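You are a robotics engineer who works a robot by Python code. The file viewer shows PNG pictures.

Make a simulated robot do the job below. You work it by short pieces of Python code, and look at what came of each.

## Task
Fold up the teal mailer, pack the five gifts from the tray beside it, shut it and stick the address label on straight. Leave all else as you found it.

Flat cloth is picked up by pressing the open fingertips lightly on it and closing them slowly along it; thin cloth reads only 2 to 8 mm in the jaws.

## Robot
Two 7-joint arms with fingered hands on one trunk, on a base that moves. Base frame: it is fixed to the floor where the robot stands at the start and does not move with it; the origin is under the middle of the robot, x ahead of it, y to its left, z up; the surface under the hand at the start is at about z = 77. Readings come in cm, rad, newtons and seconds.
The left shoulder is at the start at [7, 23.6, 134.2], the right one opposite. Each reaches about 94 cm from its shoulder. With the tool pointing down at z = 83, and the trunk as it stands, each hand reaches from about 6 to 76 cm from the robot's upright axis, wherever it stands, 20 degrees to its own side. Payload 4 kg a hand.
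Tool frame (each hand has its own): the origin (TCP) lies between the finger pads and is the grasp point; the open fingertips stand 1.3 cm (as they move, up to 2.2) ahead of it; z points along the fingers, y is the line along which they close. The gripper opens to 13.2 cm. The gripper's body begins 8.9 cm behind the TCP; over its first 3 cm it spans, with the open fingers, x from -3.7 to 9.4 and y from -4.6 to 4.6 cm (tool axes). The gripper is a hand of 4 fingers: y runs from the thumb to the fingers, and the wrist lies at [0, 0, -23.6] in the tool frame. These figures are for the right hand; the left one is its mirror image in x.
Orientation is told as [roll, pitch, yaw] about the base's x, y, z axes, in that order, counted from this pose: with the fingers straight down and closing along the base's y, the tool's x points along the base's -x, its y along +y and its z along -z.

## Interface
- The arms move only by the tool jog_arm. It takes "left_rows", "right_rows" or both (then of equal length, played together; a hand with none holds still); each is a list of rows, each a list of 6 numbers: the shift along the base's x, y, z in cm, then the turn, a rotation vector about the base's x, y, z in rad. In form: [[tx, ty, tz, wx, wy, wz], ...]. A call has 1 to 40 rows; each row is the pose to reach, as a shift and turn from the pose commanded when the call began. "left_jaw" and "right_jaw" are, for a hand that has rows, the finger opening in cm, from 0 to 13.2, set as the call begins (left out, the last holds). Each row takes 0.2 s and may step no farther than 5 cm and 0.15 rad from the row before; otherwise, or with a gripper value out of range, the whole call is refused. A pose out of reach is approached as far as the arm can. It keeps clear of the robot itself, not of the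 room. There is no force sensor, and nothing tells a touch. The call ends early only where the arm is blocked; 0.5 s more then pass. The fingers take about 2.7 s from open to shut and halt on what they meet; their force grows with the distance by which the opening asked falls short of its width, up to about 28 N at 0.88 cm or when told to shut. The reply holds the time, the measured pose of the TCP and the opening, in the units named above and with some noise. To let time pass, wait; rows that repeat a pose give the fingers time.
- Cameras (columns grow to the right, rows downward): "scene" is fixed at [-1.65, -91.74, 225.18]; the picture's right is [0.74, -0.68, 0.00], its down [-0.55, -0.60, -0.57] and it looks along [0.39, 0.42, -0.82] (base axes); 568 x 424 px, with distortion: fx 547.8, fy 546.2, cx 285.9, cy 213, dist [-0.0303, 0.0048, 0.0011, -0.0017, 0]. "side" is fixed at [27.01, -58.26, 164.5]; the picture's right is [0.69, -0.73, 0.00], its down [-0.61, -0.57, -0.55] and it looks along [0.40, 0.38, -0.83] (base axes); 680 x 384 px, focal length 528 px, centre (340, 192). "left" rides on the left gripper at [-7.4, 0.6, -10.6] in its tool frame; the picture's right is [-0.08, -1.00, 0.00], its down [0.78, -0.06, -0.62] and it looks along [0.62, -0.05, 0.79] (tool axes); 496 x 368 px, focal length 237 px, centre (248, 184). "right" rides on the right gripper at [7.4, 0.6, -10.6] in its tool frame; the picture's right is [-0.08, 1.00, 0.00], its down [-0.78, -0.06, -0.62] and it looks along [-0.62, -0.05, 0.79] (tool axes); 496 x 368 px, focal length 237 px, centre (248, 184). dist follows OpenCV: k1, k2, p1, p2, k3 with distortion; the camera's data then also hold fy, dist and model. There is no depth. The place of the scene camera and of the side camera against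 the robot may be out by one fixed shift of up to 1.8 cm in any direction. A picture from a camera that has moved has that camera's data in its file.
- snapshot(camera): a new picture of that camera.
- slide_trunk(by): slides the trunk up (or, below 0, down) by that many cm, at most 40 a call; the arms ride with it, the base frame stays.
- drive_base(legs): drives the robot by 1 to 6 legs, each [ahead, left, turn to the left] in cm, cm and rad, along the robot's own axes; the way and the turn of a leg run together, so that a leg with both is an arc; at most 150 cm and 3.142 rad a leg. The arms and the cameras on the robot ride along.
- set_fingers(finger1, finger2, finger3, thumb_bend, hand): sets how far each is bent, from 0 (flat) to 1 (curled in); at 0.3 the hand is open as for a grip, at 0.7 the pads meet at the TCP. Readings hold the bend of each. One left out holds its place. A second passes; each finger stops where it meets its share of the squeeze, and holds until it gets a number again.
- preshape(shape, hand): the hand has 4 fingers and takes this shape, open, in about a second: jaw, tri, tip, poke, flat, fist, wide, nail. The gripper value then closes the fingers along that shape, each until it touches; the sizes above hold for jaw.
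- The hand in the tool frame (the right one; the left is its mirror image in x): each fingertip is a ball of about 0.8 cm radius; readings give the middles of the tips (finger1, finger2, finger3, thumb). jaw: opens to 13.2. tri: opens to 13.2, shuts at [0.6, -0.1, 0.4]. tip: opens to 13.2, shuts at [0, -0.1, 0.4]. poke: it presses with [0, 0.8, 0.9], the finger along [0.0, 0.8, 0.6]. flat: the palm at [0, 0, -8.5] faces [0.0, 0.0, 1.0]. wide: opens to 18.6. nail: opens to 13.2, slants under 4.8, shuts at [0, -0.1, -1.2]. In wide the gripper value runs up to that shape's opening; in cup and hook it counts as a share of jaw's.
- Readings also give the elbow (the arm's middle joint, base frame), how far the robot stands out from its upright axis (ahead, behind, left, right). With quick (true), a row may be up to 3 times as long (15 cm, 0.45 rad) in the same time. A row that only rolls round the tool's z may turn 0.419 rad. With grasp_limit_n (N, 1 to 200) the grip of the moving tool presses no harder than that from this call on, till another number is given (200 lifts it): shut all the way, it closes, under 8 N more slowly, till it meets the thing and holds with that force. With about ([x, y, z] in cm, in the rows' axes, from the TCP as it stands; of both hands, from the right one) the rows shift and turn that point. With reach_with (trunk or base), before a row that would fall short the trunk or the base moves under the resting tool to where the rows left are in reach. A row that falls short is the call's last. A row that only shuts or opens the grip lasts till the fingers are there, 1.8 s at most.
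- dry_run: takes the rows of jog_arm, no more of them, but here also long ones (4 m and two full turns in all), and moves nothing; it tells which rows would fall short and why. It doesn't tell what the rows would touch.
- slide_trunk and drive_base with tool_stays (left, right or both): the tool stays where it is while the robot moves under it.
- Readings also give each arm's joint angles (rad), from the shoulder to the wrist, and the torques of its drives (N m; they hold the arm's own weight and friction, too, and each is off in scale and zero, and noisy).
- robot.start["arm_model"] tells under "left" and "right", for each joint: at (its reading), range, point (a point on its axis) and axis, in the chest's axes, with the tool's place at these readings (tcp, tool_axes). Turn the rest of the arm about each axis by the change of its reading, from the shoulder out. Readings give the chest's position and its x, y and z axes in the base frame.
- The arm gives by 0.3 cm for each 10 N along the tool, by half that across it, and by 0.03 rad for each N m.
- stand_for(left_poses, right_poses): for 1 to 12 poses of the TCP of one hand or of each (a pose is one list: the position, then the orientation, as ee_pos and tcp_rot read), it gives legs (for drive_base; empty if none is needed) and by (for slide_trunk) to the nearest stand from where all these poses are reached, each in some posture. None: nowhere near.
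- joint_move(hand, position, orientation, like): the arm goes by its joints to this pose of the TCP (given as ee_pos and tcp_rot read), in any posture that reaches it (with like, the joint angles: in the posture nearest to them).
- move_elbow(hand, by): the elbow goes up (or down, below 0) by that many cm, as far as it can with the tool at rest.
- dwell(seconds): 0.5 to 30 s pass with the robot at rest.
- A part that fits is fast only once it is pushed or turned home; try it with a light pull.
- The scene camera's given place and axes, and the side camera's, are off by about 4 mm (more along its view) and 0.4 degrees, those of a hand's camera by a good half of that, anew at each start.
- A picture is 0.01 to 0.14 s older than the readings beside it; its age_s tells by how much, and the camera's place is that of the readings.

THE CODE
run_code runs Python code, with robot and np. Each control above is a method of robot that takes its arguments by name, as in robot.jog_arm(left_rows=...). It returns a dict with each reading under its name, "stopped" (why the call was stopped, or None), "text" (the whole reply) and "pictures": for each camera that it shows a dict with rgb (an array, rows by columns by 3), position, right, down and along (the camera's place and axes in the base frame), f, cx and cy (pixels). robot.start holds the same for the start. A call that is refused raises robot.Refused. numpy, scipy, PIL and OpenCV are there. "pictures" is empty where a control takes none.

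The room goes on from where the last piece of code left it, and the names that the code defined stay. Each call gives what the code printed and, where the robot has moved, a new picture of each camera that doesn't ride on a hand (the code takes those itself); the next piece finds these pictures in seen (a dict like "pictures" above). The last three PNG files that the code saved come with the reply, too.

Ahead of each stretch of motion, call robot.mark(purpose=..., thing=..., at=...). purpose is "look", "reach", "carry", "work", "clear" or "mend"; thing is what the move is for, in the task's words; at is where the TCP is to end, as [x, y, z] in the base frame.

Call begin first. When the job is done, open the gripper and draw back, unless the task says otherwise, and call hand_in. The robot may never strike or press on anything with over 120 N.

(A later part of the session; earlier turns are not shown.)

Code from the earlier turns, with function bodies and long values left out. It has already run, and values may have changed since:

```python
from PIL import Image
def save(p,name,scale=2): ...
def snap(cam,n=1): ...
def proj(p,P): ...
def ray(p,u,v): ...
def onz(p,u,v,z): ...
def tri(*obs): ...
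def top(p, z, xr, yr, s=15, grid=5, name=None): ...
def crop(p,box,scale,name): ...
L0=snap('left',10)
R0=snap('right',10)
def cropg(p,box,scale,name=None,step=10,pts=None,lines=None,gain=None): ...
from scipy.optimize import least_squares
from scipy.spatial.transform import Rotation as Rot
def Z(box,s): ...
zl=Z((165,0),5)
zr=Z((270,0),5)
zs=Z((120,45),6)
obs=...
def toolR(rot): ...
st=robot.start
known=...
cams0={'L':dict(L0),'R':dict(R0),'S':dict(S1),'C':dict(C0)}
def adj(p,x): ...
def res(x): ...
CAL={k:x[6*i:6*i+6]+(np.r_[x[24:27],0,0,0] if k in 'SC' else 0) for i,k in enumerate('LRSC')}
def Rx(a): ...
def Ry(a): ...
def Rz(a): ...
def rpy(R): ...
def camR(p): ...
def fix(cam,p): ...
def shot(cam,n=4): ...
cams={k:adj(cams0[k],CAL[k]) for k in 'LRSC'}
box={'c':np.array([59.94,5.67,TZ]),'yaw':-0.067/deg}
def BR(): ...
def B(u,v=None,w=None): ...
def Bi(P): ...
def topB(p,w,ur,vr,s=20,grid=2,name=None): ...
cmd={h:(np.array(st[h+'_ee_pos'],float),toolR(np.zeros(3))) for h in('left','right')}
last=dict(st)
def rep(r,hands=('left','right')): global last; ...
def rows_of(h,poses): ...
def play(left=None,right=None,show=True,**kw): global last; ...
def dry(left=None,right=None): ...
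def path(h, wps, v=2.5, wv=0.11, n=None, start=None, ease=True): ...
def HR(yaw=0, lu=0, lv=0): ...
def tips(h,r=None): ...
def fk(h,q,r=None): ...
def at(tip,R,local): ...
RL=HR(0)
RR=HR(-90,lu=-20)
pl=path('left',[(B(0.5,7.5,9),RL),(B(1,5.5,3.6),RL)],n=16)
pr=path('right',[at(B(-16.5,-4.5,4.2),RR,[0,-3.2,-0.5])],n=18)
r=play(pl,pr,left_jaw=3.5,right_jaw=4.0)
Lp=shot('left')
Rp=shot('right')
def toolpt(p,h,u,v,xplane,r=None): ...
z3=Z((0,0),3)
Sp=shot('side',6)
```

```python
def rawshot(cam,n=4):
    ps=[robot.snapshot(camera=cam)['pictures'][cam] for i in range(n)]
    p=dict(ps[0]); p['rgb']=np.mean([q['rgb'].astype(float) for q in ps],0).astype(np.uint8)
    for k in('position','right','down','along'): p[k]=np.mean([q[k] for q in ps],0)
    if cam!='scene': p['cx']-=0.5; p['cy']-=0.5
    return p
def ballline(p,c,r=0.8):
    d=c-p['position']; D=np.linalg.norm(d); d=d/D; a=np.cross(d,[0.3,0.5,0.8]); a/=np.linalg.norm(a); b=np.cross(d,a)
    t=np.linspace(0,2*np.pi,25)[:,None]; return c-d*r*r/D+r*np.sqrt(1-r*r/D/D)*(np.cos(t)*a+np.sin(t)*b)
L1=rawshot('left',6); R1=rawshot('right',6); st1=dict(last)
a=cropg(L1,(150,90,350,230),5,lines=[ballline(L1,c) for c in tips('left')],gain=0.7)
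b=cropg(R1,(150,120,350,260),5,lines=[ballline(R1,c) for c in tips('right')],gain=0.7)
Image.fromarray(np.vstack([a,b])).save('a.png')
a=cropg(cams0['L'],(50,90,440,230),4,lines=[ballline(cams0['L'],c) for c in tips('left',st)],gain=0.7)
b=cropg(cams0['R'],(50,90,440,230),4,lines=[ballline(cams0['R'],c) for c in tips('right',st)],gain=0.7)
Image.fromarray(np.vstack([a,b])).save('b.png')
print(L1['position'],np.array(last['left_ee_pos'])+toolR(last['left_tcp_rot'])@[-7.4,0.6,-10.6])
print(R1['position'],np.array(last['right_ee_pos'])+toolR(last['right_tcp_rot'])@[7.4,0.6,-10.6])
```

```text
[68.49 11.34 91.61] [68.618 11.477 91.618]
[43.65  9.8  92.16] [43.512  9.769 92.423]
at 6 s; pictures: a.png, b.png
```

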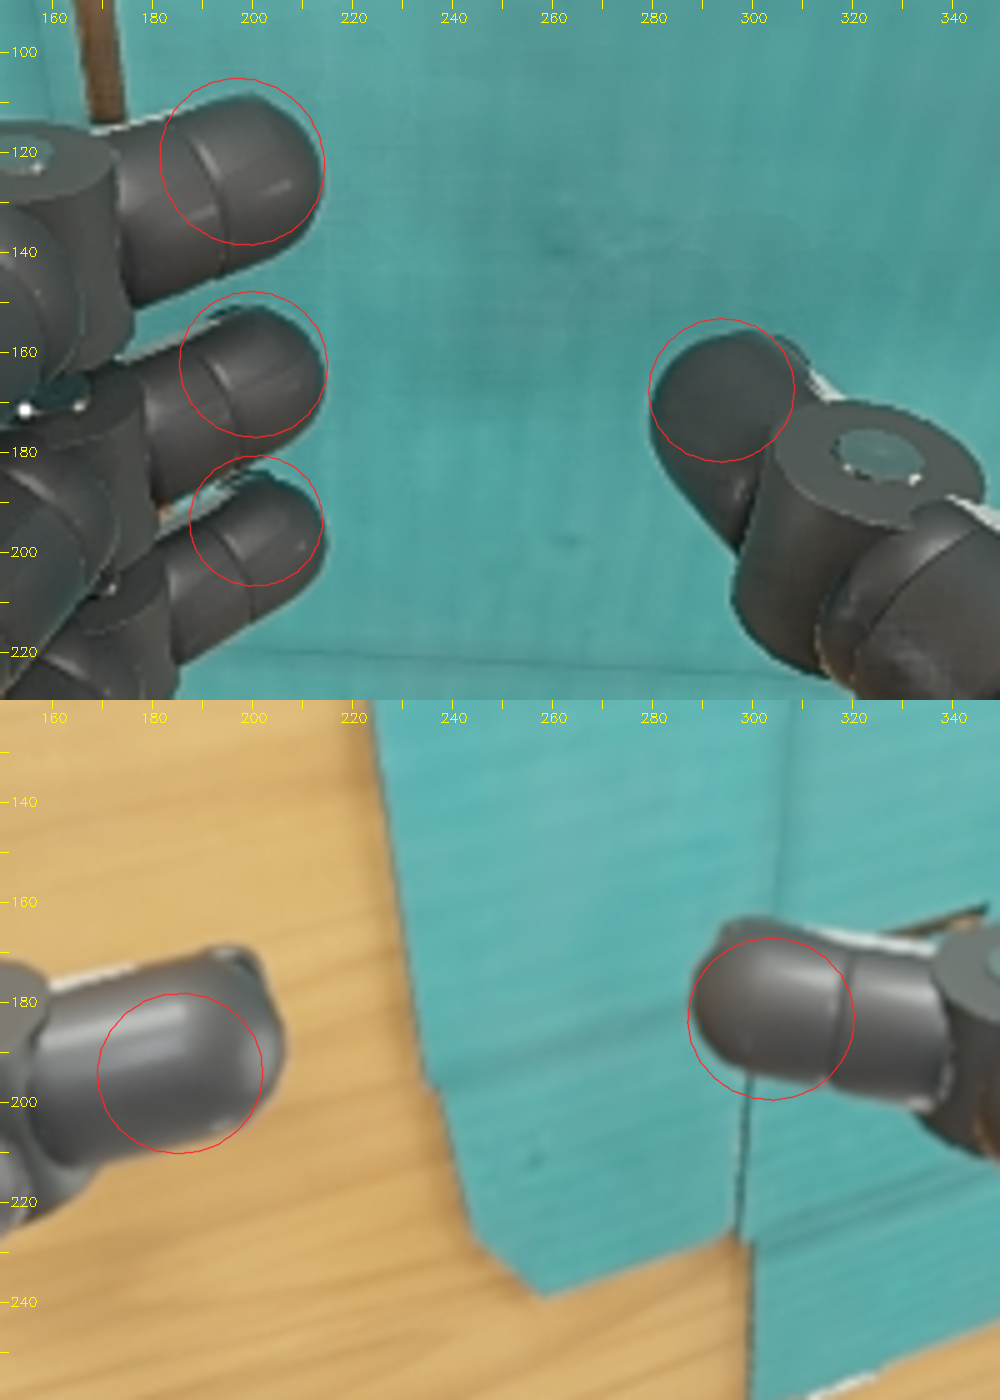

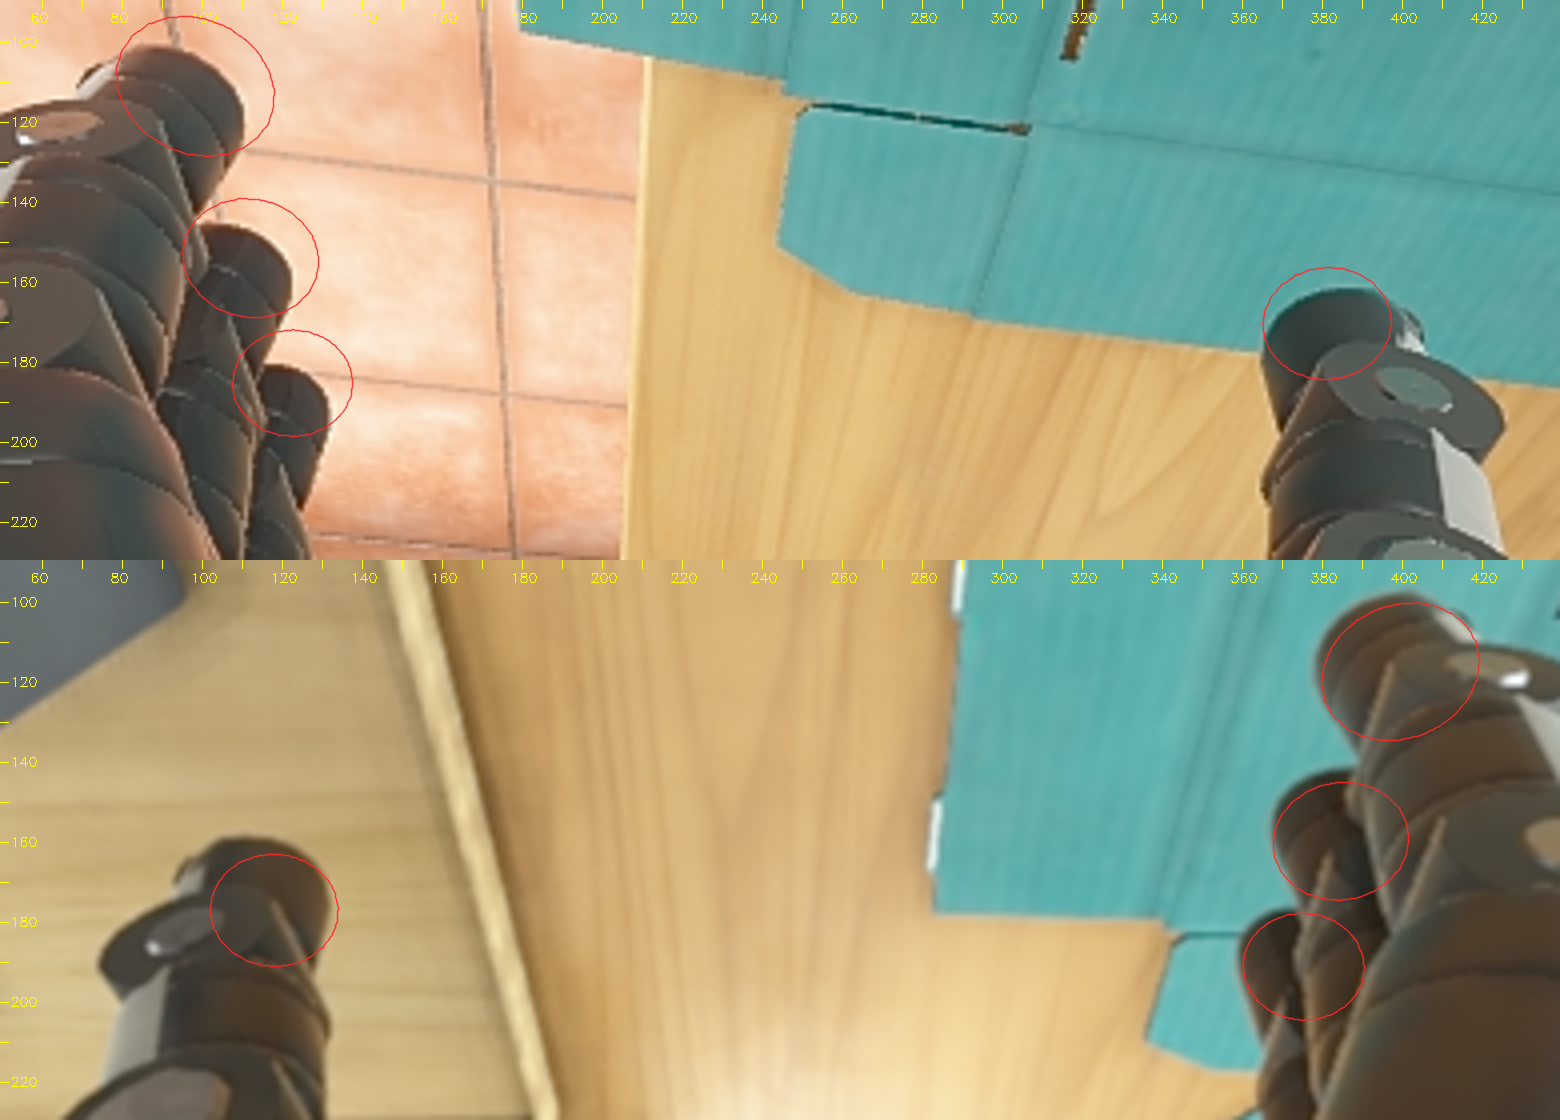

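```python
def nominal(h):
    s=1 if h=='right' else -1
    p=np.array([7.4*s,0.6,-10.6]); src=R0 if h=='right' else L0
    Rc=toolR(st[h+'_tcp_rot']).T@camR(src); U,_,Vt=np.linalg.svd(Rc); return p,U@Vt
NOM={h:nominal(h) for h in cmd}
def handcam(h,img,r,m):
    P=np.array(r[h+'_ee_pos']); R=toolR(r[h+'_tcp_rot']); p,Rc=NOM[h]
    Rw=R@Rot.from_rotvec(m[3:6]).as_matrix()@Rc
    return dict(rgb=img,position=P+R@(p+m[:3]),right=Rw[:,0],down=Rw[:,1],along=Rw[:,2],f=237.3,cx=247.5,cy=183.5)
views={'L':('left',st),'R':('right',st),'l':('left',st1),'r':('right',st1)}
obs2={k:dict(v) for k,v in obs.items()}
obs2['s3a']['l']=z3(1292,650); obs2['s3b']={'l':z3(1354,571),'R':zr(855,521),'r':z3(1043,486)}
obs2['earR']={'l':z3(1380,795),'r':z3(778,718)}
obs2['notchL']={'l':z3(841,806),'r':z3(637,118)}; obs2['notchR']={'l':z3(905,808),'r':z3(656,242)}
obs2['FTL']['l']=z3(560,790); obs2['RIF']['r']=z3(902,788); obs2['FTR']={'r':z3(709,591),'L':zl(1415,937)}
obs2['s2b']['l']=z3(496,186)
obs2['s4a']={'r':z3(1158,454)}; del obs2['s4a']
tipobs=[('l',0,(198.5,124.5)),('l',1,(200.5,165.3)),('l',2,(201.5,197)),('l',3,(295.5,171.5)),
('L',0,(91.5,118)),('L',1,(106,160)),('L',2,(117,193)),('L',3,(383,177)),
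('r',3,(188,188.5)),('r',1,(304,179)),('R',3,(115.5,174.5)),('R',0,(397.5,116)),('R',1,(384,157)),('R',2,(374.5,190))]
names=list(obs2); floorpts=['LFc','LBc','RFc','s1a','s1b','s2a','s2b','s3a','s3b']
def mk(x):
    c={k:handcam(h,None,r,x[0:6] if h=='left' else x[6:12]) for k,(h,r) in views.items()}
    for i,k in((2,'S'),(3,'C')): c[k]=adj(cams0[k],x[6*i:6*i+6]+np.r_[x[24:27],0,0,0])
    return c
c_=mk(np.zeros(28))
X0=np.array([tri(*[(c_[k],*uv) for k,uv in obs2[n].items()])[0] for n in names])
def res(x):
    c=mk(x); X=x[28:].reshape(-1,3); r=[]
    for n,P in zip(names,X):
        for k,uv in obs2[n].items(): r+=list((proj(c[k],P)-uv)/(0.45 if k in 'SC' else 0.7))
        if n in known: r+=list((P-known[n])/0.15)
        if n in floorpts: r.append((P[2]-x[27])/0.03)
        if n in('TFL','TBL'): r.append((P[2]-x[27]+0.2)/0.1)
    for k,i,uv in tipobs: r+=list((proj(c[k],tips(*views[k])[i])-uv)/1.5)
    for i,k in enumerate('LRSC'):
        s=1 if k in 'SC' else 0.6
        r+=list(x[6*i:6*i+3]/(0.35*s))+list(x[6*i+3:6*i+6]/(0.006*s))
    r+=list(x[24:27]/1.0)
    return np.array(r)
sol=least_squares(res,np.r_[np.zeros(27),77.3,X0.ravel()],loss='soft_l1'); x=sol.x
print(x[:24].reshape(4,6),x[24:28],sol.cost)
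sd=np.sqrt(np.diag(np.linalg.inv(sol.jac.T@sol.jac))); print(sd[27])
c=mk(x)
for n,P,s in zip(names,x[28:].reshape(-1,3),sd[28:].reshape(-1,3)): print(n,P,Bi(P),s[2].round(2),{k:np.round(proj(c[k],P)-uv,1).tolist() for k,uv in obs2[n].items()})
for k,i,uv in tipobs: print(k,i,proj(c[k],tips(*views[k])[i])-uv)
```

```text
[[ 0.143 -0.063  0.54   0.001  0.002  0.002]
 [-0.114 -0.048  0.09  -0.    -0.001 -0.001]
 [-0.01  -0.018  0.045  0.002  0.003 -0.003]
 [ 0.052 -0.003 -0.081 -0.002 -0.003 -0.003]] [ 0.358 -0.173 -0.296 77.306] 26.6439745282345
0.06948002982096826
LFc [53.763 17.005 77.292] [-6.801 10.79   0.142] 0.08 {'L': [0.8, 0.3], 'S': [-0.2, -0.7], 'C': [-0.1, -0.4]}
LBc [67.775 15.933 77.306] [ 7.251 10.63   0.156] 0.08 {'S': [0.0, 0.0], 'C': [-0.1, -0.1]}
RFc [52.344 -4.567 77.277] [ -6.816 -10.829   0.127] 0.08 {'L': [3.1, 0.8], 'R': [0.7, 0.2]}
s1a [55.551 16.327 77.31 ] [-4.972 10.229  0.16 ] 0.07 {'L': [-0.4, 0.2], 'S': [0.2, 0.1], 'C': [0.3, -0.0]}
s1b [58.419 16.171 77.308] [-2.101 10.26   0.158] 0.07 {'L': [-0.1, -0.1], 'S': [0.1, 0.1], 'C': [-0.2, 0.0]}
s2a [62.803 15.86  77.312] [ 2.295 10.234  0.162] 0.08 {'L': [-0.3, 0.0], 'S': [0.1, 0.2], 'C': [0.6, 0.1]}
s2b [65.668 15.677 77.308] [ 5.165 10.238  0.158] 0.08 {'S': [-0.5, 0.0], 'C': [-0.3, -0.0], 'l': [0.2, -0.2]}
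s3a [54.212 -4.005 77.314] [ -4.988 -10.147   0.164] 0.07 {'R': [-0.1, -0.1], 'L': [0.0, 0.7], 'l': [-0.1, -0.9]}
LIF [55.306 30.387 77.498] [-6.13  24.243  0.348] 0.17 {'L': [-0.1, 0.1], 'S': [0.0, -0.1], 'C': [0.1, 0.1]}
LIB [68.125 30.08  76.807] [ 6.682 24.77  -0.343] 1.44 {'S': [0.1, -0.1], 'C': [-0.1, 0.2]}
earA [49.495 23.533 77.445] [-11.483  17.027   0.295] 0.14 {'L': [-0.2, 0.2], 'S': [0.2, -0.1], 'C': [-0.0, 0.3]}
FTL [47.437 17.261 77.473] [-13.129  10.634   0.323] 0.1 {'L': [0.1, -0.3], 'S': [-0.3, -0.1], 'l': [0.2, -0.0]}
RIF [ 52.009 -18.01   77.394] [ -6.276 -24.266   0.244] 0.12 {'R': [0.4, -0.1], 'S': [0.4, 0.3], 'C': [-0.1, -0.1], 'r': [0.1, 0.1]}
RD [ 82.945 -11.062  77.334] [ 24.143 -15.323   0.184] 0.29 {'R': [0.1, 0.1], 'S': [-0.1, 0.1], 'C': [0.2, -0.0]}
LD [85.426 19.753 76.951] [24.617 15.588 -0.199] 1.84 {'S': [-0.0, 0.0], 'C': [0.1, -0.0]}
TFL [34.413 28.637 77.063] [-26.865  21.14   -0.087] 0.11 {'L': [0.1, 0.3], 'S': [0.1, 0.1], 'C': [-0.1, -0.5]}
TBL [98.319 24.238 77.108] [37.191 20.902 -0.042] 0.12 {'S': [0.3, 0.1], 'C': [-0.7, -0.1]}
thL [56.676 16.073 91.244] [-3.834 10.049 14.094] 0.12 {'S': [-0.4, -0.1], 'C': [0.6, 0.6]}
thR [ 55.115 -29.925  88.581] [ -2.403 -35.953  11.431] 0.14 {'S': [-0.3, -0.2], 'C': [0.2, 0.4]}
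lab1 [ 51.821 -38.27   85.02 ] [ -5.148 -44.495   7.87 ] 1.29 {'S': [-0.1, 0.0], 'C': [0.1, -0.0]}
lab2 [ 43.933 -37.654  85.694] [-13.059 -44.392   8.544] 1.11 {'S': [0.1, -0.0], 'C': [-0.2, -0.0]}
lab3 [ 50.499 -49.747  85.098] [ -5.722 -56.034   7.948] 0.92 {'S': [0.0, -0.0], 'C': [-0.1, 0.0]}
bird1 [ 63.4   -47.687  79.085] [  7.018 -53.14    1.935] 1.14 {'S': [-0.1, 0.1], 'C': [0.1, -0.1]}
bird2 [ 67.774 -51.814  78.756] [ 11.651 -56.974   1.606] 1.08 {'S': [0.1, -0.1], 'C': [-0.2, 0.2]}
bird3 [ 61.333 -58.249  78.95 ] [  5.641 -63.814   1.8  ] 0.92 {'S': [-0.1, 0.1], 'C': [0.1, -0.1]}
bird4 [ 57.207 -53.945  78.293] [  1.245 -59.787   1.143] 0.95 {'S': [-0.0, 0.0], 'C': [0.0, -0.0]}
pink1 [ 37.756 -34.262  79.119] [-19.444 -41.409   1.969] 1.04 {'S': [0.1, 0.0], 'C': [-0.2, -0.0]}
blue1 [ 69.521 -60.647  78.952] [ 13.968 -65.675   1.802] 0.98 {'S': [-0.1, 0.2], 'C': [0.2, -0.3]}
blue2 [ 57.839 -60.037  78.358] [  2.272 -65.825   1.208] 0.92 {'S': [0.1, -0.1], 'C': [-0.2, 0.2]}
cardTL [ 89.894 -29.595 103.555] [ 32.281 -33.366  26.405] 0.84 {'S': [0.1, 0.1], 'C': [-0.1, -0.2]}
cardBL [ 75.079 -28.605  77.361] [ 17.433 -33.339   0.211] 0.24 {'S': [-0.1, 0.0], 'C': [0.2, -0.2], 'R': [-0.1, -0.1]}
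cardBR [ 72.037 -70.247  77.383] [ 17.102 -75.092   0.233] 0.9 {'S': [0.1, -0.2], 'C': [-0.2, 0.3]}
s3b [56.996 -4.212 77.321] [ -2.196 -10.173   0.171] 0.07 {'l': [-0.1, -0.1], 'R': [-0.5, -0.1], 'r': [-0.2, -0.4]}
earR [ 47.192 -10.413  77.407] [-11.577 -16.997   0.257] 0.11 {'l': [-0.2, -0.2], 'r': [0.2, 0.4]}
notchL [46.512  7.8   77.469] [-13.439   1.133   0.319] 0.1 {'l': [0.2, 0.0], 'r': [-0.0, -0.1]}
notchR [46.391  5.642 77.459] [-13.419  -1.028   0.309] 0.1 {'l': [-0.3, -0.0], 'r': [0.1, 0.2]}
FTR [45.894 -4.026 77.112] [-13.287 -10.708  -0.038] 0.19 {'r': [0.1, 0.2], 'L': [-0.2, -0.1]}
l 0 [-0.405  0.601]
l 1 [0.106 1.147]
l 2 [-0.263  1.024]
l 3 [ 1.563 -0.193]
L 0 [-0.684 -0.936]
L 1 [0.01  0.464]
L 2 [ 0.491 -1.188]
L 3 [-0.094 -0.776]
r 3 [-0.684  0.468]
r 1 [ 0.409 -0.821]
R 3 [0.549 0.417]
R 0 [-0.228 -0.835]
R 1 [-1.349  0.729]
R 2 [-0.966 -0.726]
at 6 s; pictures: none, as the robot has not moved
```

```python
MNT={'left':x[0:6].copy(),'right':x[6:12].copy()}
CAL['S']=x[12:18]+np.r_[x[24:27],0,0,0]; CAL['C']=x[18:24]+np.r_[x[24:27],0,0,0]
def shot(cam,n=4):
    p=rawshot(cam,n)
    if cam=='scene': return adj(p,CAL['C'])
    if cam=='side': return adj(p,CAL['S'])
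    return handcam(cam,p['rgb'],last,MNT[cam])
TZ=77.1; box['c']=B(0.13,0.03,0); box['c'][2]=TZ
def sync(h):
    cmd[h]=(np.array(last[h+'_ee_pos'],float),cmd[h][1])
sync('left');sync('right')
robot.mark(purpose='reach',thing='floor panel and front wall of the teal mailer',at=list(B(1,4.9,1.7)))
pl=path('left',[(B(1,4.9,1.85),RL)],n=7)
pr=path('right',[at(B(-16.3,-6.5,2.4),RR,[0,-3.9,-0.3])],n=7)
r=play(pl,pr,left_jaw=7.5,right_jaw=6.0)
for h in cmd: print(h,r[h+'_fingertips'],r[h+'_bend'],Bi(tips(h)))
Lp=shot('left');Rp=shot('right'); cropg(Lp,(0,0,496,368),3,'l.png'); cropg(Rp,(0,0,496,368),3,'r.png')
```

```text
left pos [61.12 10.53 78.83] err [-0.18 -0.11 -0.12] roterr [-0.001  0.004  0.   ] w 7.43 box [0.83 4.78 1.73]
   q [0.496, -0.124, -0.223, 1.07, 0.138, -1.58, 1.623] tau [18.66, -3.3, 1.93, 6.29, -0.29, 0.0, 0.08]
right pos [47.13 -0.07 80.36] err [ 0.08 -0.22 -0.19] roterr [-0.002  0.004 -0.003] w 6.02 box [-12.44  -6.71   3.26]
   q [0.227, 0.147, -1.005, 1.684, 0.611, -1.506, 0.466] tau [9.88, -5.72, 4.39, 6.77, 0.32, -0.1, -0.03]
['clock: 7.7', "left joints allow a turn about the tool's z of: [6.283, -1.745]", "right joints allow a turn about the tool's z of: [1.745, -6.283]"]
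left [[-2.28, 4.52, 0.59], [-0.02, 4.57, 0.61], [2.31, 4.47, 0.6], [-0.03, -4.76, 0.4]] [0.47, 0.48, 0.48, 0.48] [[ 3.109  9.296  1.126]
 [ 0.849  9.346  1.115]
 [-1.481  9.246  1.135]
 [ 0.86   0.016  1.335]]
right [[2.28, 10.33, -1.18], [-0.02, 3.79, -0.28], [-2.23, 9.96, -0.93], [0.0, -3.85, -0.47]] [0.01, 0.53, 0.04, 0.42] [[ -3.111  -4.451   7.859]
 [ -8.968  -6.738   4.805]
 [ -3.389  -8.961   7.508]
 [-16.222  -6.7     2.4  ]]
at 8 s; pictures: scene, side, l.png, r.png
```

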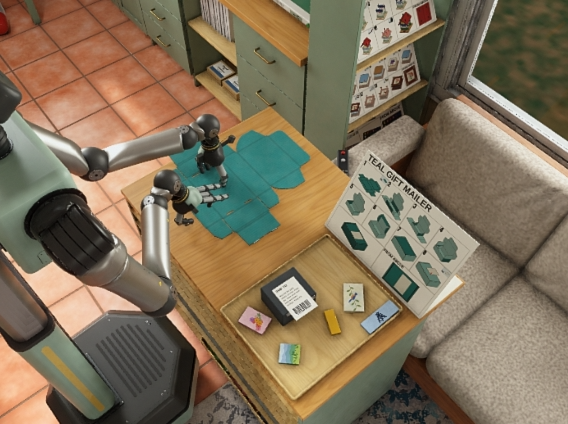

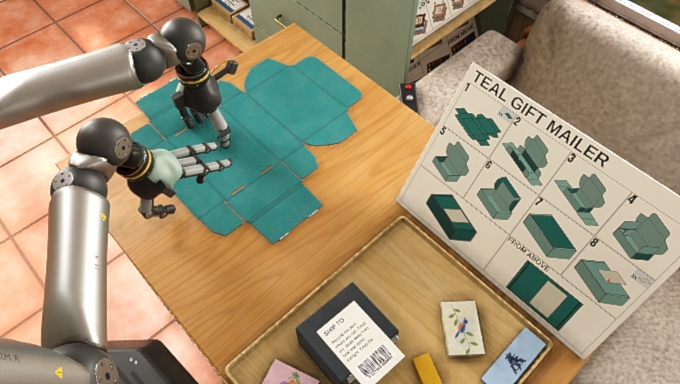

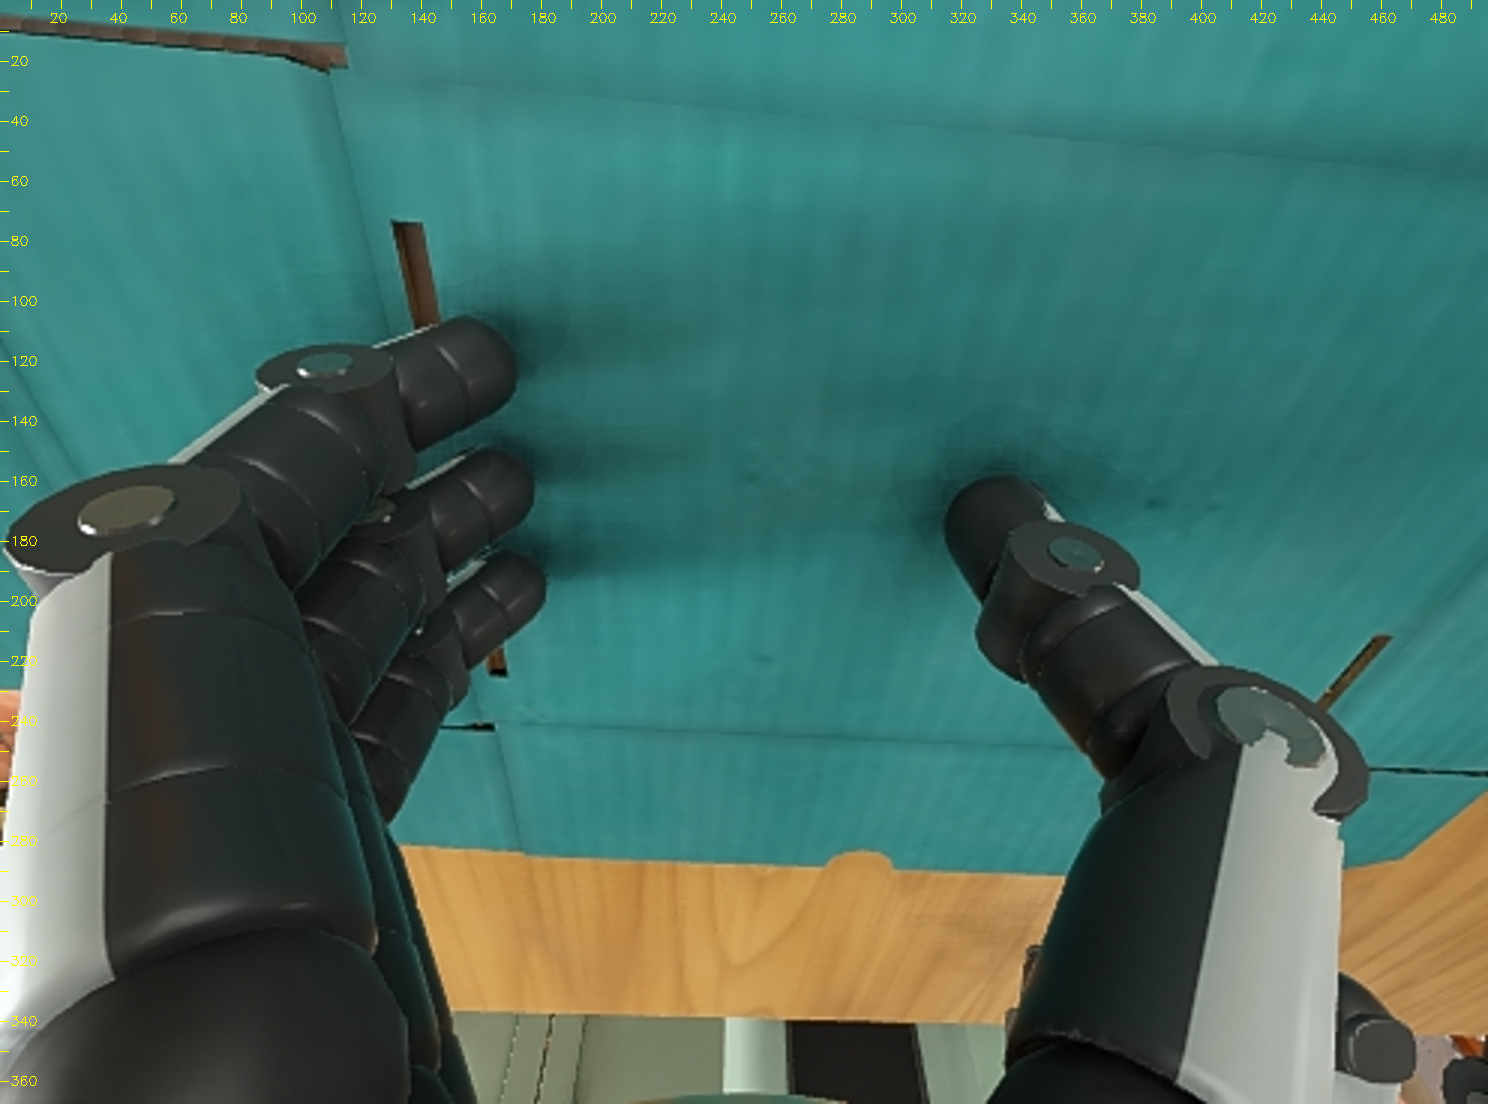

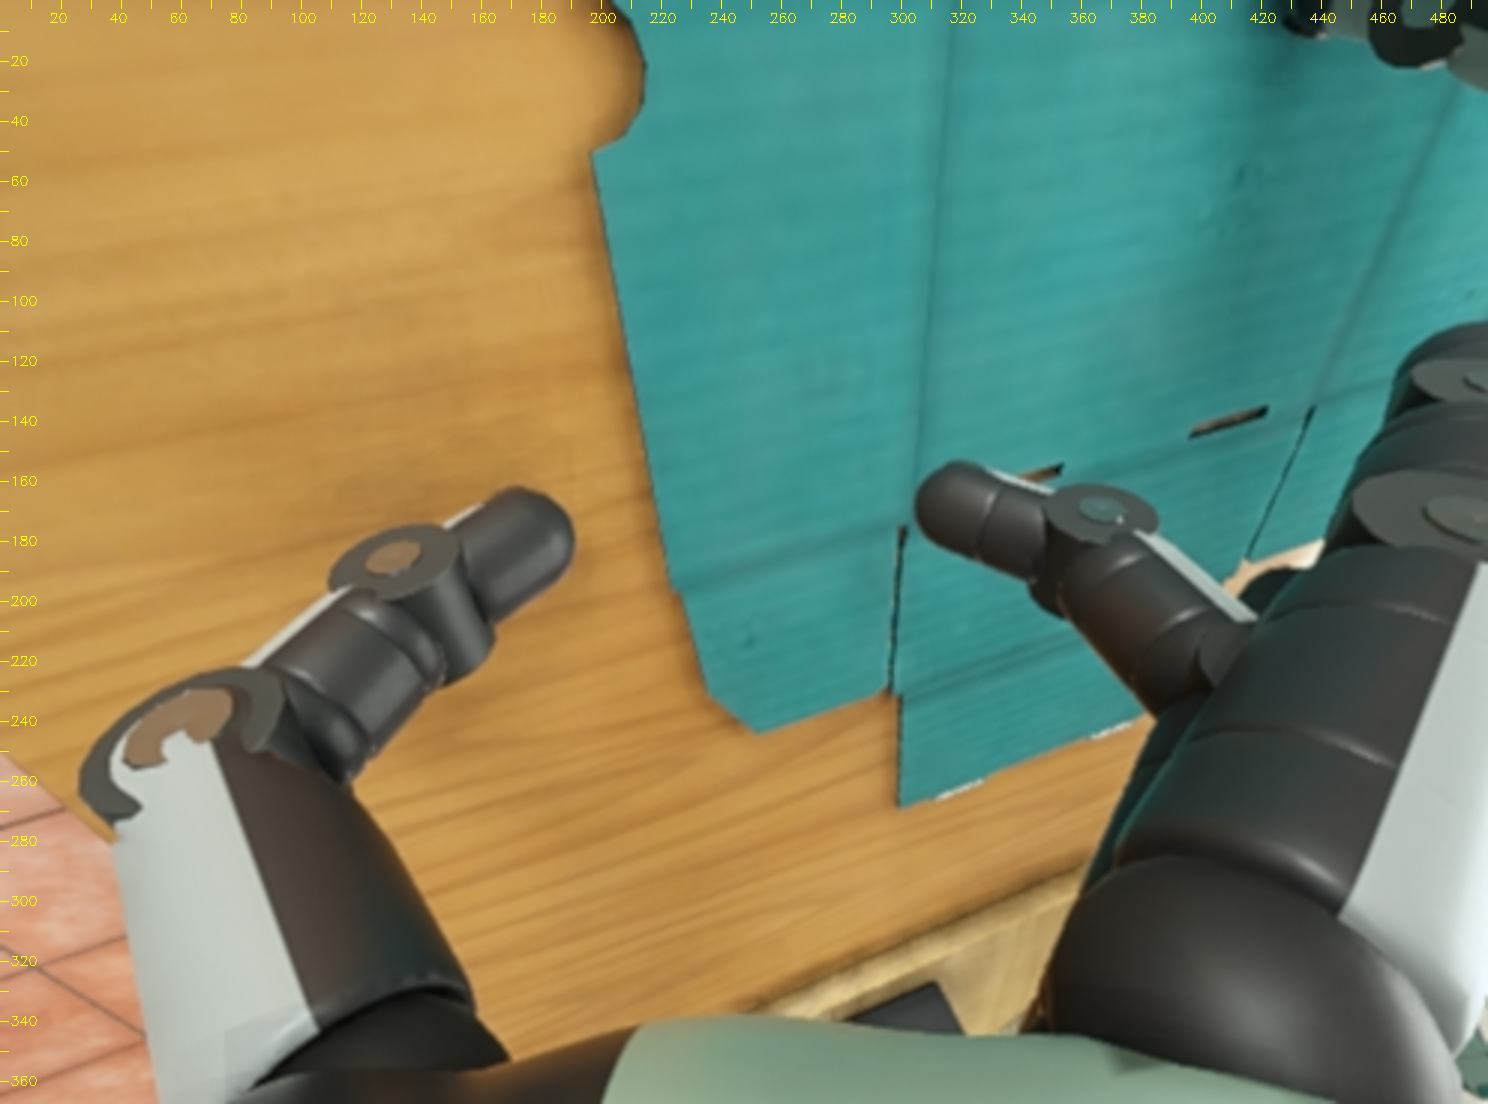

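```python
cmd['left']=(cmd['left'][0]-[-0.05,0.11,0.3],cmd['left'][1]); cmd['right']=(cmd['right'][0]-[-0.24,-0.01,0.29],cmd['right'][1])
R1c=handcam('right',R1['rgb'],st1,MNT['right'])
for xp in(0.8,0.9,1.0):
    print(xp,'now DIP',toolpt(Rp,'right',*z3(393,556),xp),'PIP',toolpt(Rp,'right',*z3(178,727),xp+0.15),' at 4.0: DIP',toolpt(R1c,'right',*z3(415,546),xp,st1), 'f2',toolpt(Rp,'right',*z3(1100,510),xp),toolpt(R1c,'right',*z3(1066,519),xp,st1))
print('nail',[toolpt(R1c,'right',*z3(602,514),xp,st1) for xp in(0,0.3,0.5)])
print(Bi(onz(Rp,*z3(650,480),77.46)),Bi(onz(Rp,*z3(592,152),77.46)),Bi(onz(Rp,*z3(674,590),77.46)))
cropg(Rp,(100,140,230,230),10,'a.png',gain=0.6,lines=[ballline(Rp,tips('right')[3])])
Sp=shot('side',6); cropg(Sp,(100,140,240,240),10,'c.png',gain=0.7)
```

```text
0.8 now DIP [ 0.8   -5.445 -1.779] PIP [ 0.95  -6.681 -5.125]  at 4.0: DIP [ 0.8   -5.178 -1.549] f2 [ 0.8    5.426 -1.705] [ 0.8    4.864 -1.878]
0.9 now DIP [ 0.9   -5.352 -1.914] PIP [ 1.05  -6.567 -5.21 ]  at 4.0: DIP [ 0.9   -5.089 -1.687] f2 [ 0.9    5.351 -1.841] [ 0.9    4.797 -2.011]
1.0 now DIP [ 1.    -5.26  -2.048] PIP [ 1.15  -6.452 -5.295]  at 4.0: DIP [ 1.    -5.001 -1.825] f2 [ 1.     5.276 -1.977] [ 1.     4.731 -2.145]
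nail [array([ 0.   , -2.608,  0.196]), array([ 0.3  , -2.478, -0.245]), array([ 0.5  , -2.391, -0.539])]
[-13.579  -7.382   0.36 ] [-13.519  -1.218   0.36 ] [-13.502 -10.529   0.36 ]
at 8 s; pictures: a.png, c.png
```

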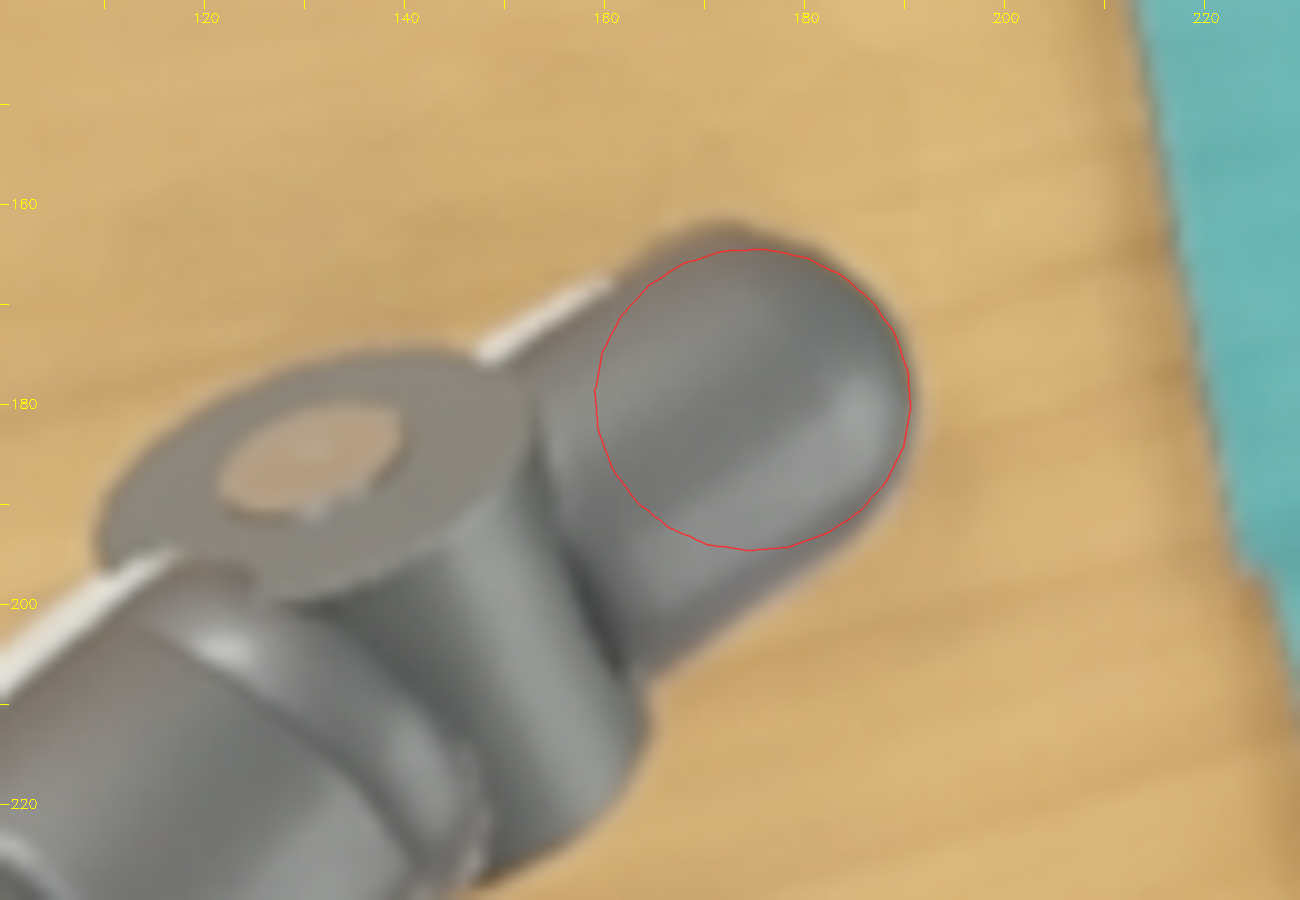

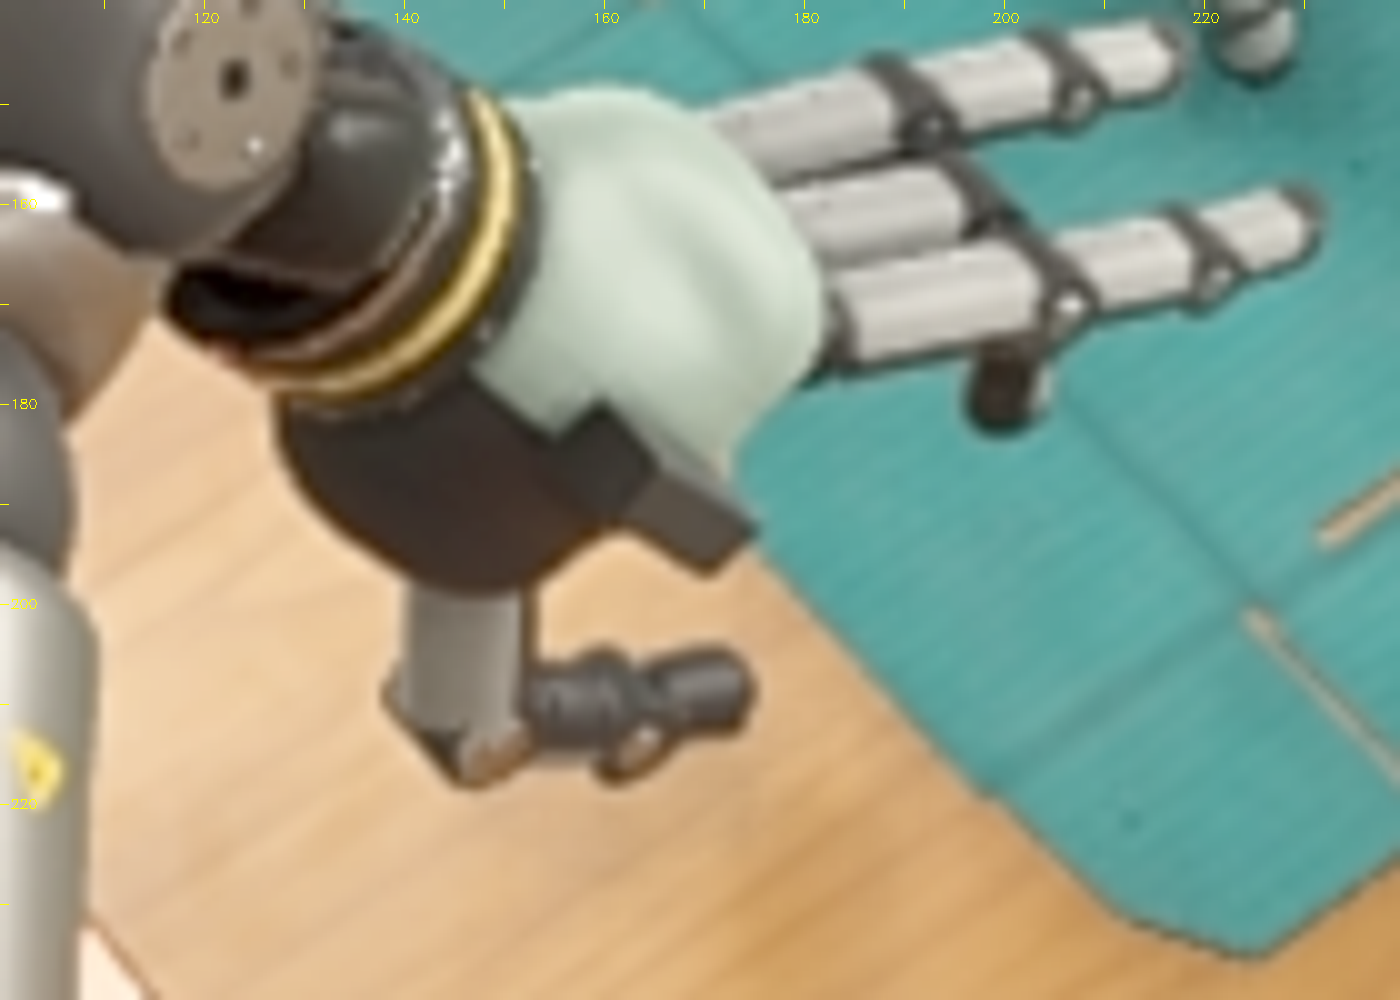

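```python
def jac(h,q):
    p,R,pts,axs=fk(h,q); return np.vstack([np.cross(axs,(p-pts)/100).T,axs.T])
def force(h,r1,r0):
    J=jac(h,r1[h+'_joint angles']); dt=np.array(r1[h+'_joint torques'])-np.array(r0[h+'_joint torques'])
    w=np.array([1,1,1,1,3,3,3.]); return -np.linalg.lstsq(J[:3].T*w[:,None],dt*w,rcond=None)[0]
r0=dict(last); TH=np.array([0,-3.85,-0.45])
RR=HR(-90,lu=-28)
pl=path('left',[(cmd['left'][0]+[0,0,-0.35],RL)],n=5)
pr=path('right',[at(B(-15.0,-6.5,0.80),RR,TH)],n=5)
r=play(pl,pr)
for h in cmd: print(h,r[h+'_fingertips'],r[h+'_bend'],Bi(tips(h)),force(h,r,r0))
Rp=shot('right'); cropg(Rp,(0,0,496,368),3,'r.png')
```

```text
left pos [61.32 10.48 78.68] err [-0.03 -0.05  0.38] roterr [0.004 0.001 0.003] w 7.42 box [1.03 4.74 1.58]
   q [0.499, -0.122, -0.232, 1.061, 0.141, -1.574, 1.627] tau [16.99, -1.94, 1.96, 5.13, -0.15, 0.38, 0.08]
right pos [48.05 -0.11 79.38] err [-0.14 -0.18  0.07] roterr [ 0.     0.002 -0.002] w 6.02 box [-11.52  -6.69   2.28]
   q [0.272, 0.211, -1.157, 1.667, 0.693, -1.372, 0.545] tau [9.76, -5.95, 4.99, 6.51, 0.44, -0.07, -0.03]
['clock: 9.2', "left joints allow a turn about the tool's z of: [6.283, -1.745]", "right joints allow a turn about the tool's z of: [1.571, -6.283]"]
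left [[-2.35, 4.44, 0.53], [-0.05, 4.43, 0.46], [2.36, 4.49, 0.5], [-0.03, -4.76, 0.4]] [0.47, 0.47, 0.47, 0.48] [[ 3.371  9.188  1.065]
 [ 1.071  9.171  1.138]
 [-1.34   9.224  1.1  ]
 [ 1.078 -0.019  1.161]] [-1.703 -0.921  4.669]
right [[2.3, 10.23, -1.22], [-0.02, 3.79, -0.28], [-2.37, 9.8, -0.83], [0.0, -3.85, -0.47]] [0.01, 0.53, 0.05, 0.42] [[ -3.045  -4.409   8.146]
 [ -8.301  -6.717   4.301]
 [ -3.253  -9.079   7.6  ]
 [-15.142  -6.682   0.894]] [-0.378  0.173  0.128]
at 9 s; pictures: scene, side, r.png
```

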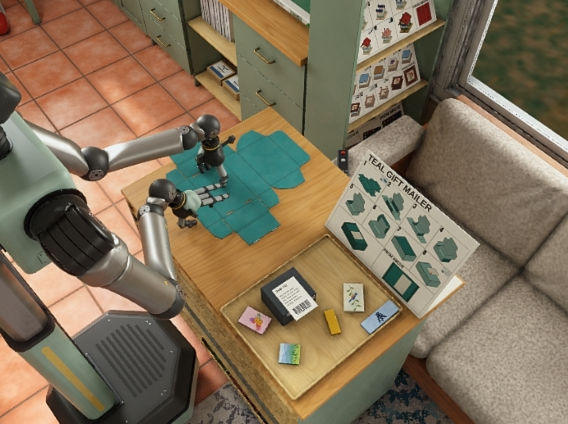

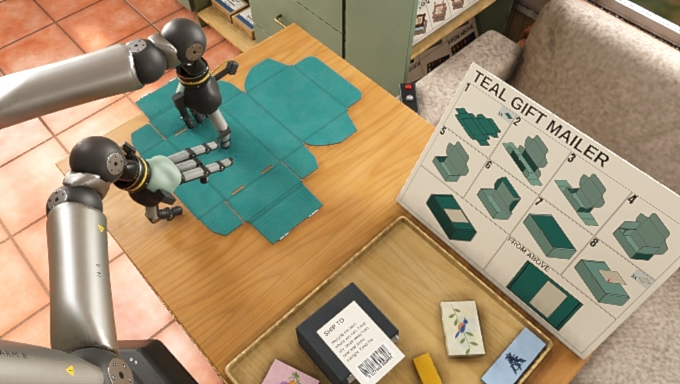

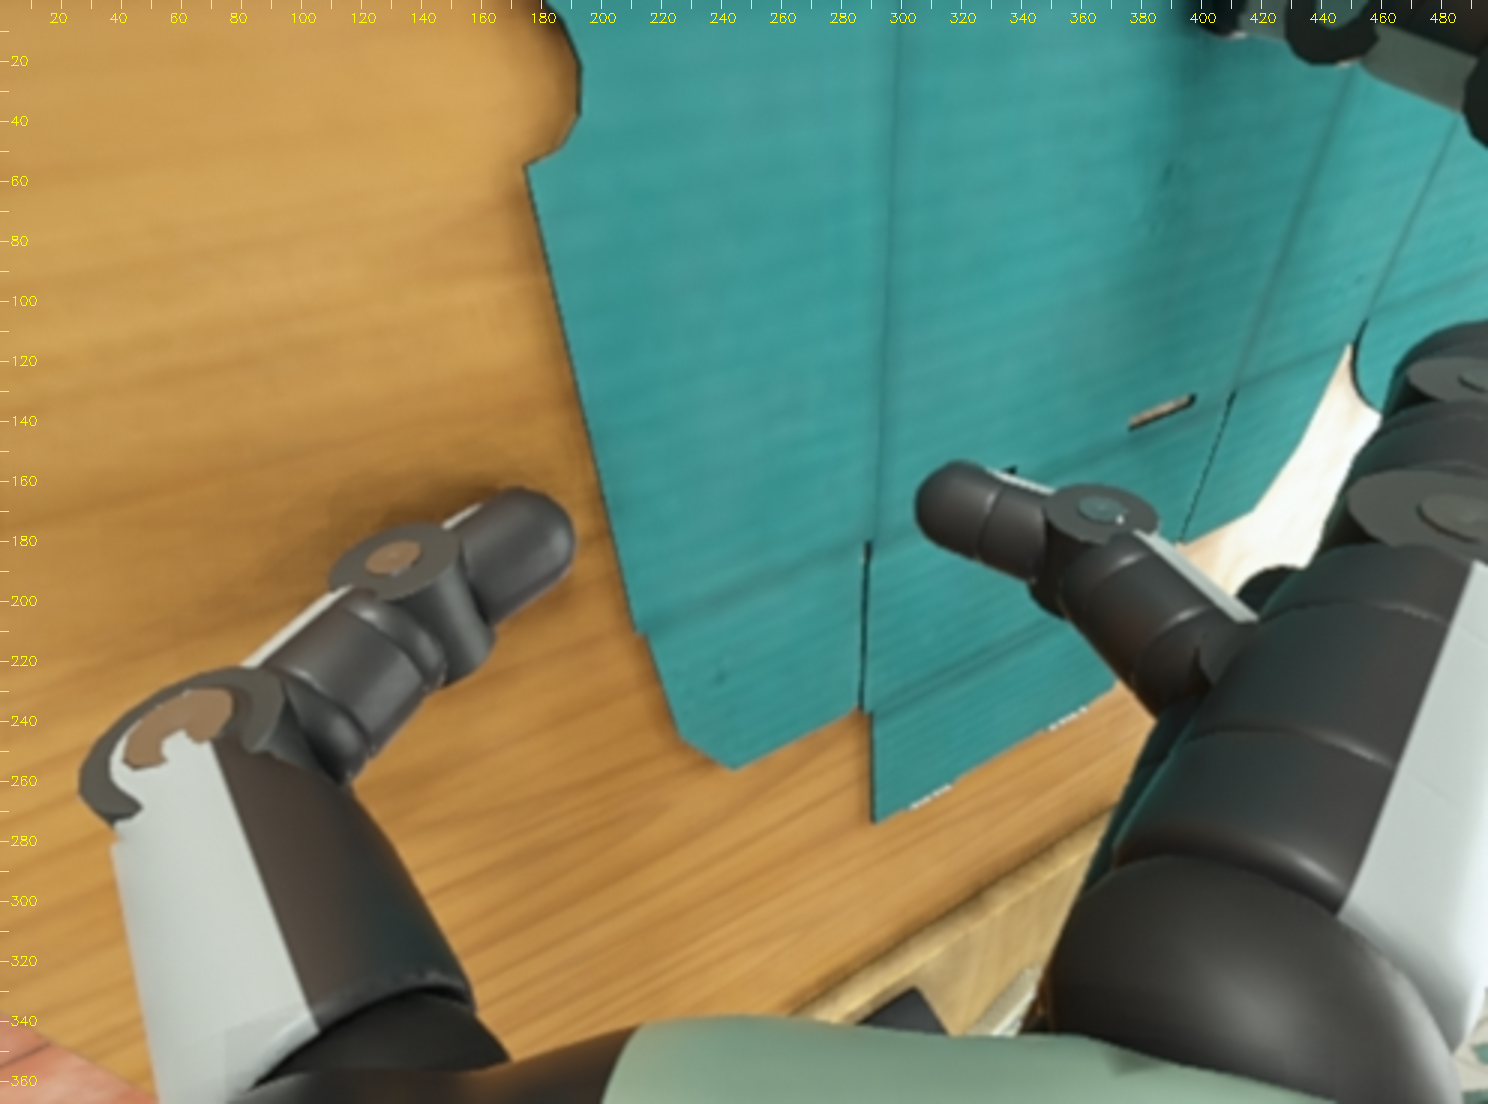

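```python
robot.mark(purpose='work',thing='front wall of the teal mailer',at=list(B(-1,-6.5,8)))
r1=dict(last)
pl=path('left',[(cmd['left'][0]+[0,0,-0.12],RL)],n=2)
pr=[at(B(u,-6.5,w),RR,TH) for u,w in((-14.8,0.7),(-14.5,0.66),(-14.2,0.66),(-13.95,0.66),(-13.8,0.66))]
r=play(pl,pr)
for h in cmd: print(h,r[h+'_fingertips'],r[h+'_bend'],Bi(tips(h)),force(h,r,r0))
Rp=shot('right'); cropg(Rp,(80,20,330,280),5,'r.png')
print(Bi(onz(Rp,*z3(526,165),77.46)))
```

```text
left pos [61.32 10.49 78.67] err [-0.03 -0.04  0.49] roterr [0.007 0.004 0.002] w 7.49 box [1.03 4.75 1.57]
   q [0.503, -0.122, -0.236, 1.056, 0.143, -1.574, 1.628] tau [15.74, -3.31, 2.21, 3.99, -0.53, 0.28, 0.05]
right pos [49.06 -0.22 79.3 ] err [-0.33 -0.21  0.13] roterr [ 0.001  0.008 -0.002] w 6.02 box [-10.5   -6.73   2.2 ]
   q [0.264, 0.188, -1.103, 1.642, 0.656, -1.361, 0.527] tau [10.19, -5.55, 4.52, 5.46, 0.39, -0.07, -0.02]
['clock: 10.7', "left joints allow a turn about the tool's z of: [6.283, -1.745]", "right joints allow a turn about the tool's z of: [1.396, -6.283]"]
left [[-2.33, 4.62, 0.53], [0.04, 4.55, 0.44], [2.3, 4.66, 0.47], [-0.03, -4.76, 0.4]] [0.47, 0.47, 0.47, 0.47] [[ 3.353  9.378  1.063]
 [ 0.983  9.302  1.162]
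 [-1.277  9.408  1.142]
 [ 1.072 -0.008  1.137]] [-1.13   1.146  6.829]
right [[2.3, 10.23, -1.22], [-0.02, 3.79, -0.28], [-2.37, 9.8, -0.83], [-0.03, -3.9, -0.29]] [0.01, 0.53, 0.05, 0.42] [[ -1.995  -4.453   8.015]
 [ -7.274  -6.762   4.202]
 [ -2.206  -9.123   7.47 ]
 [-14.096  -6.757   0.653]] [-1.859 -0.142  2.496]
[-12.506  -1.095   0.36 ]
at 11 s; pictures: scene, side, r.png
```

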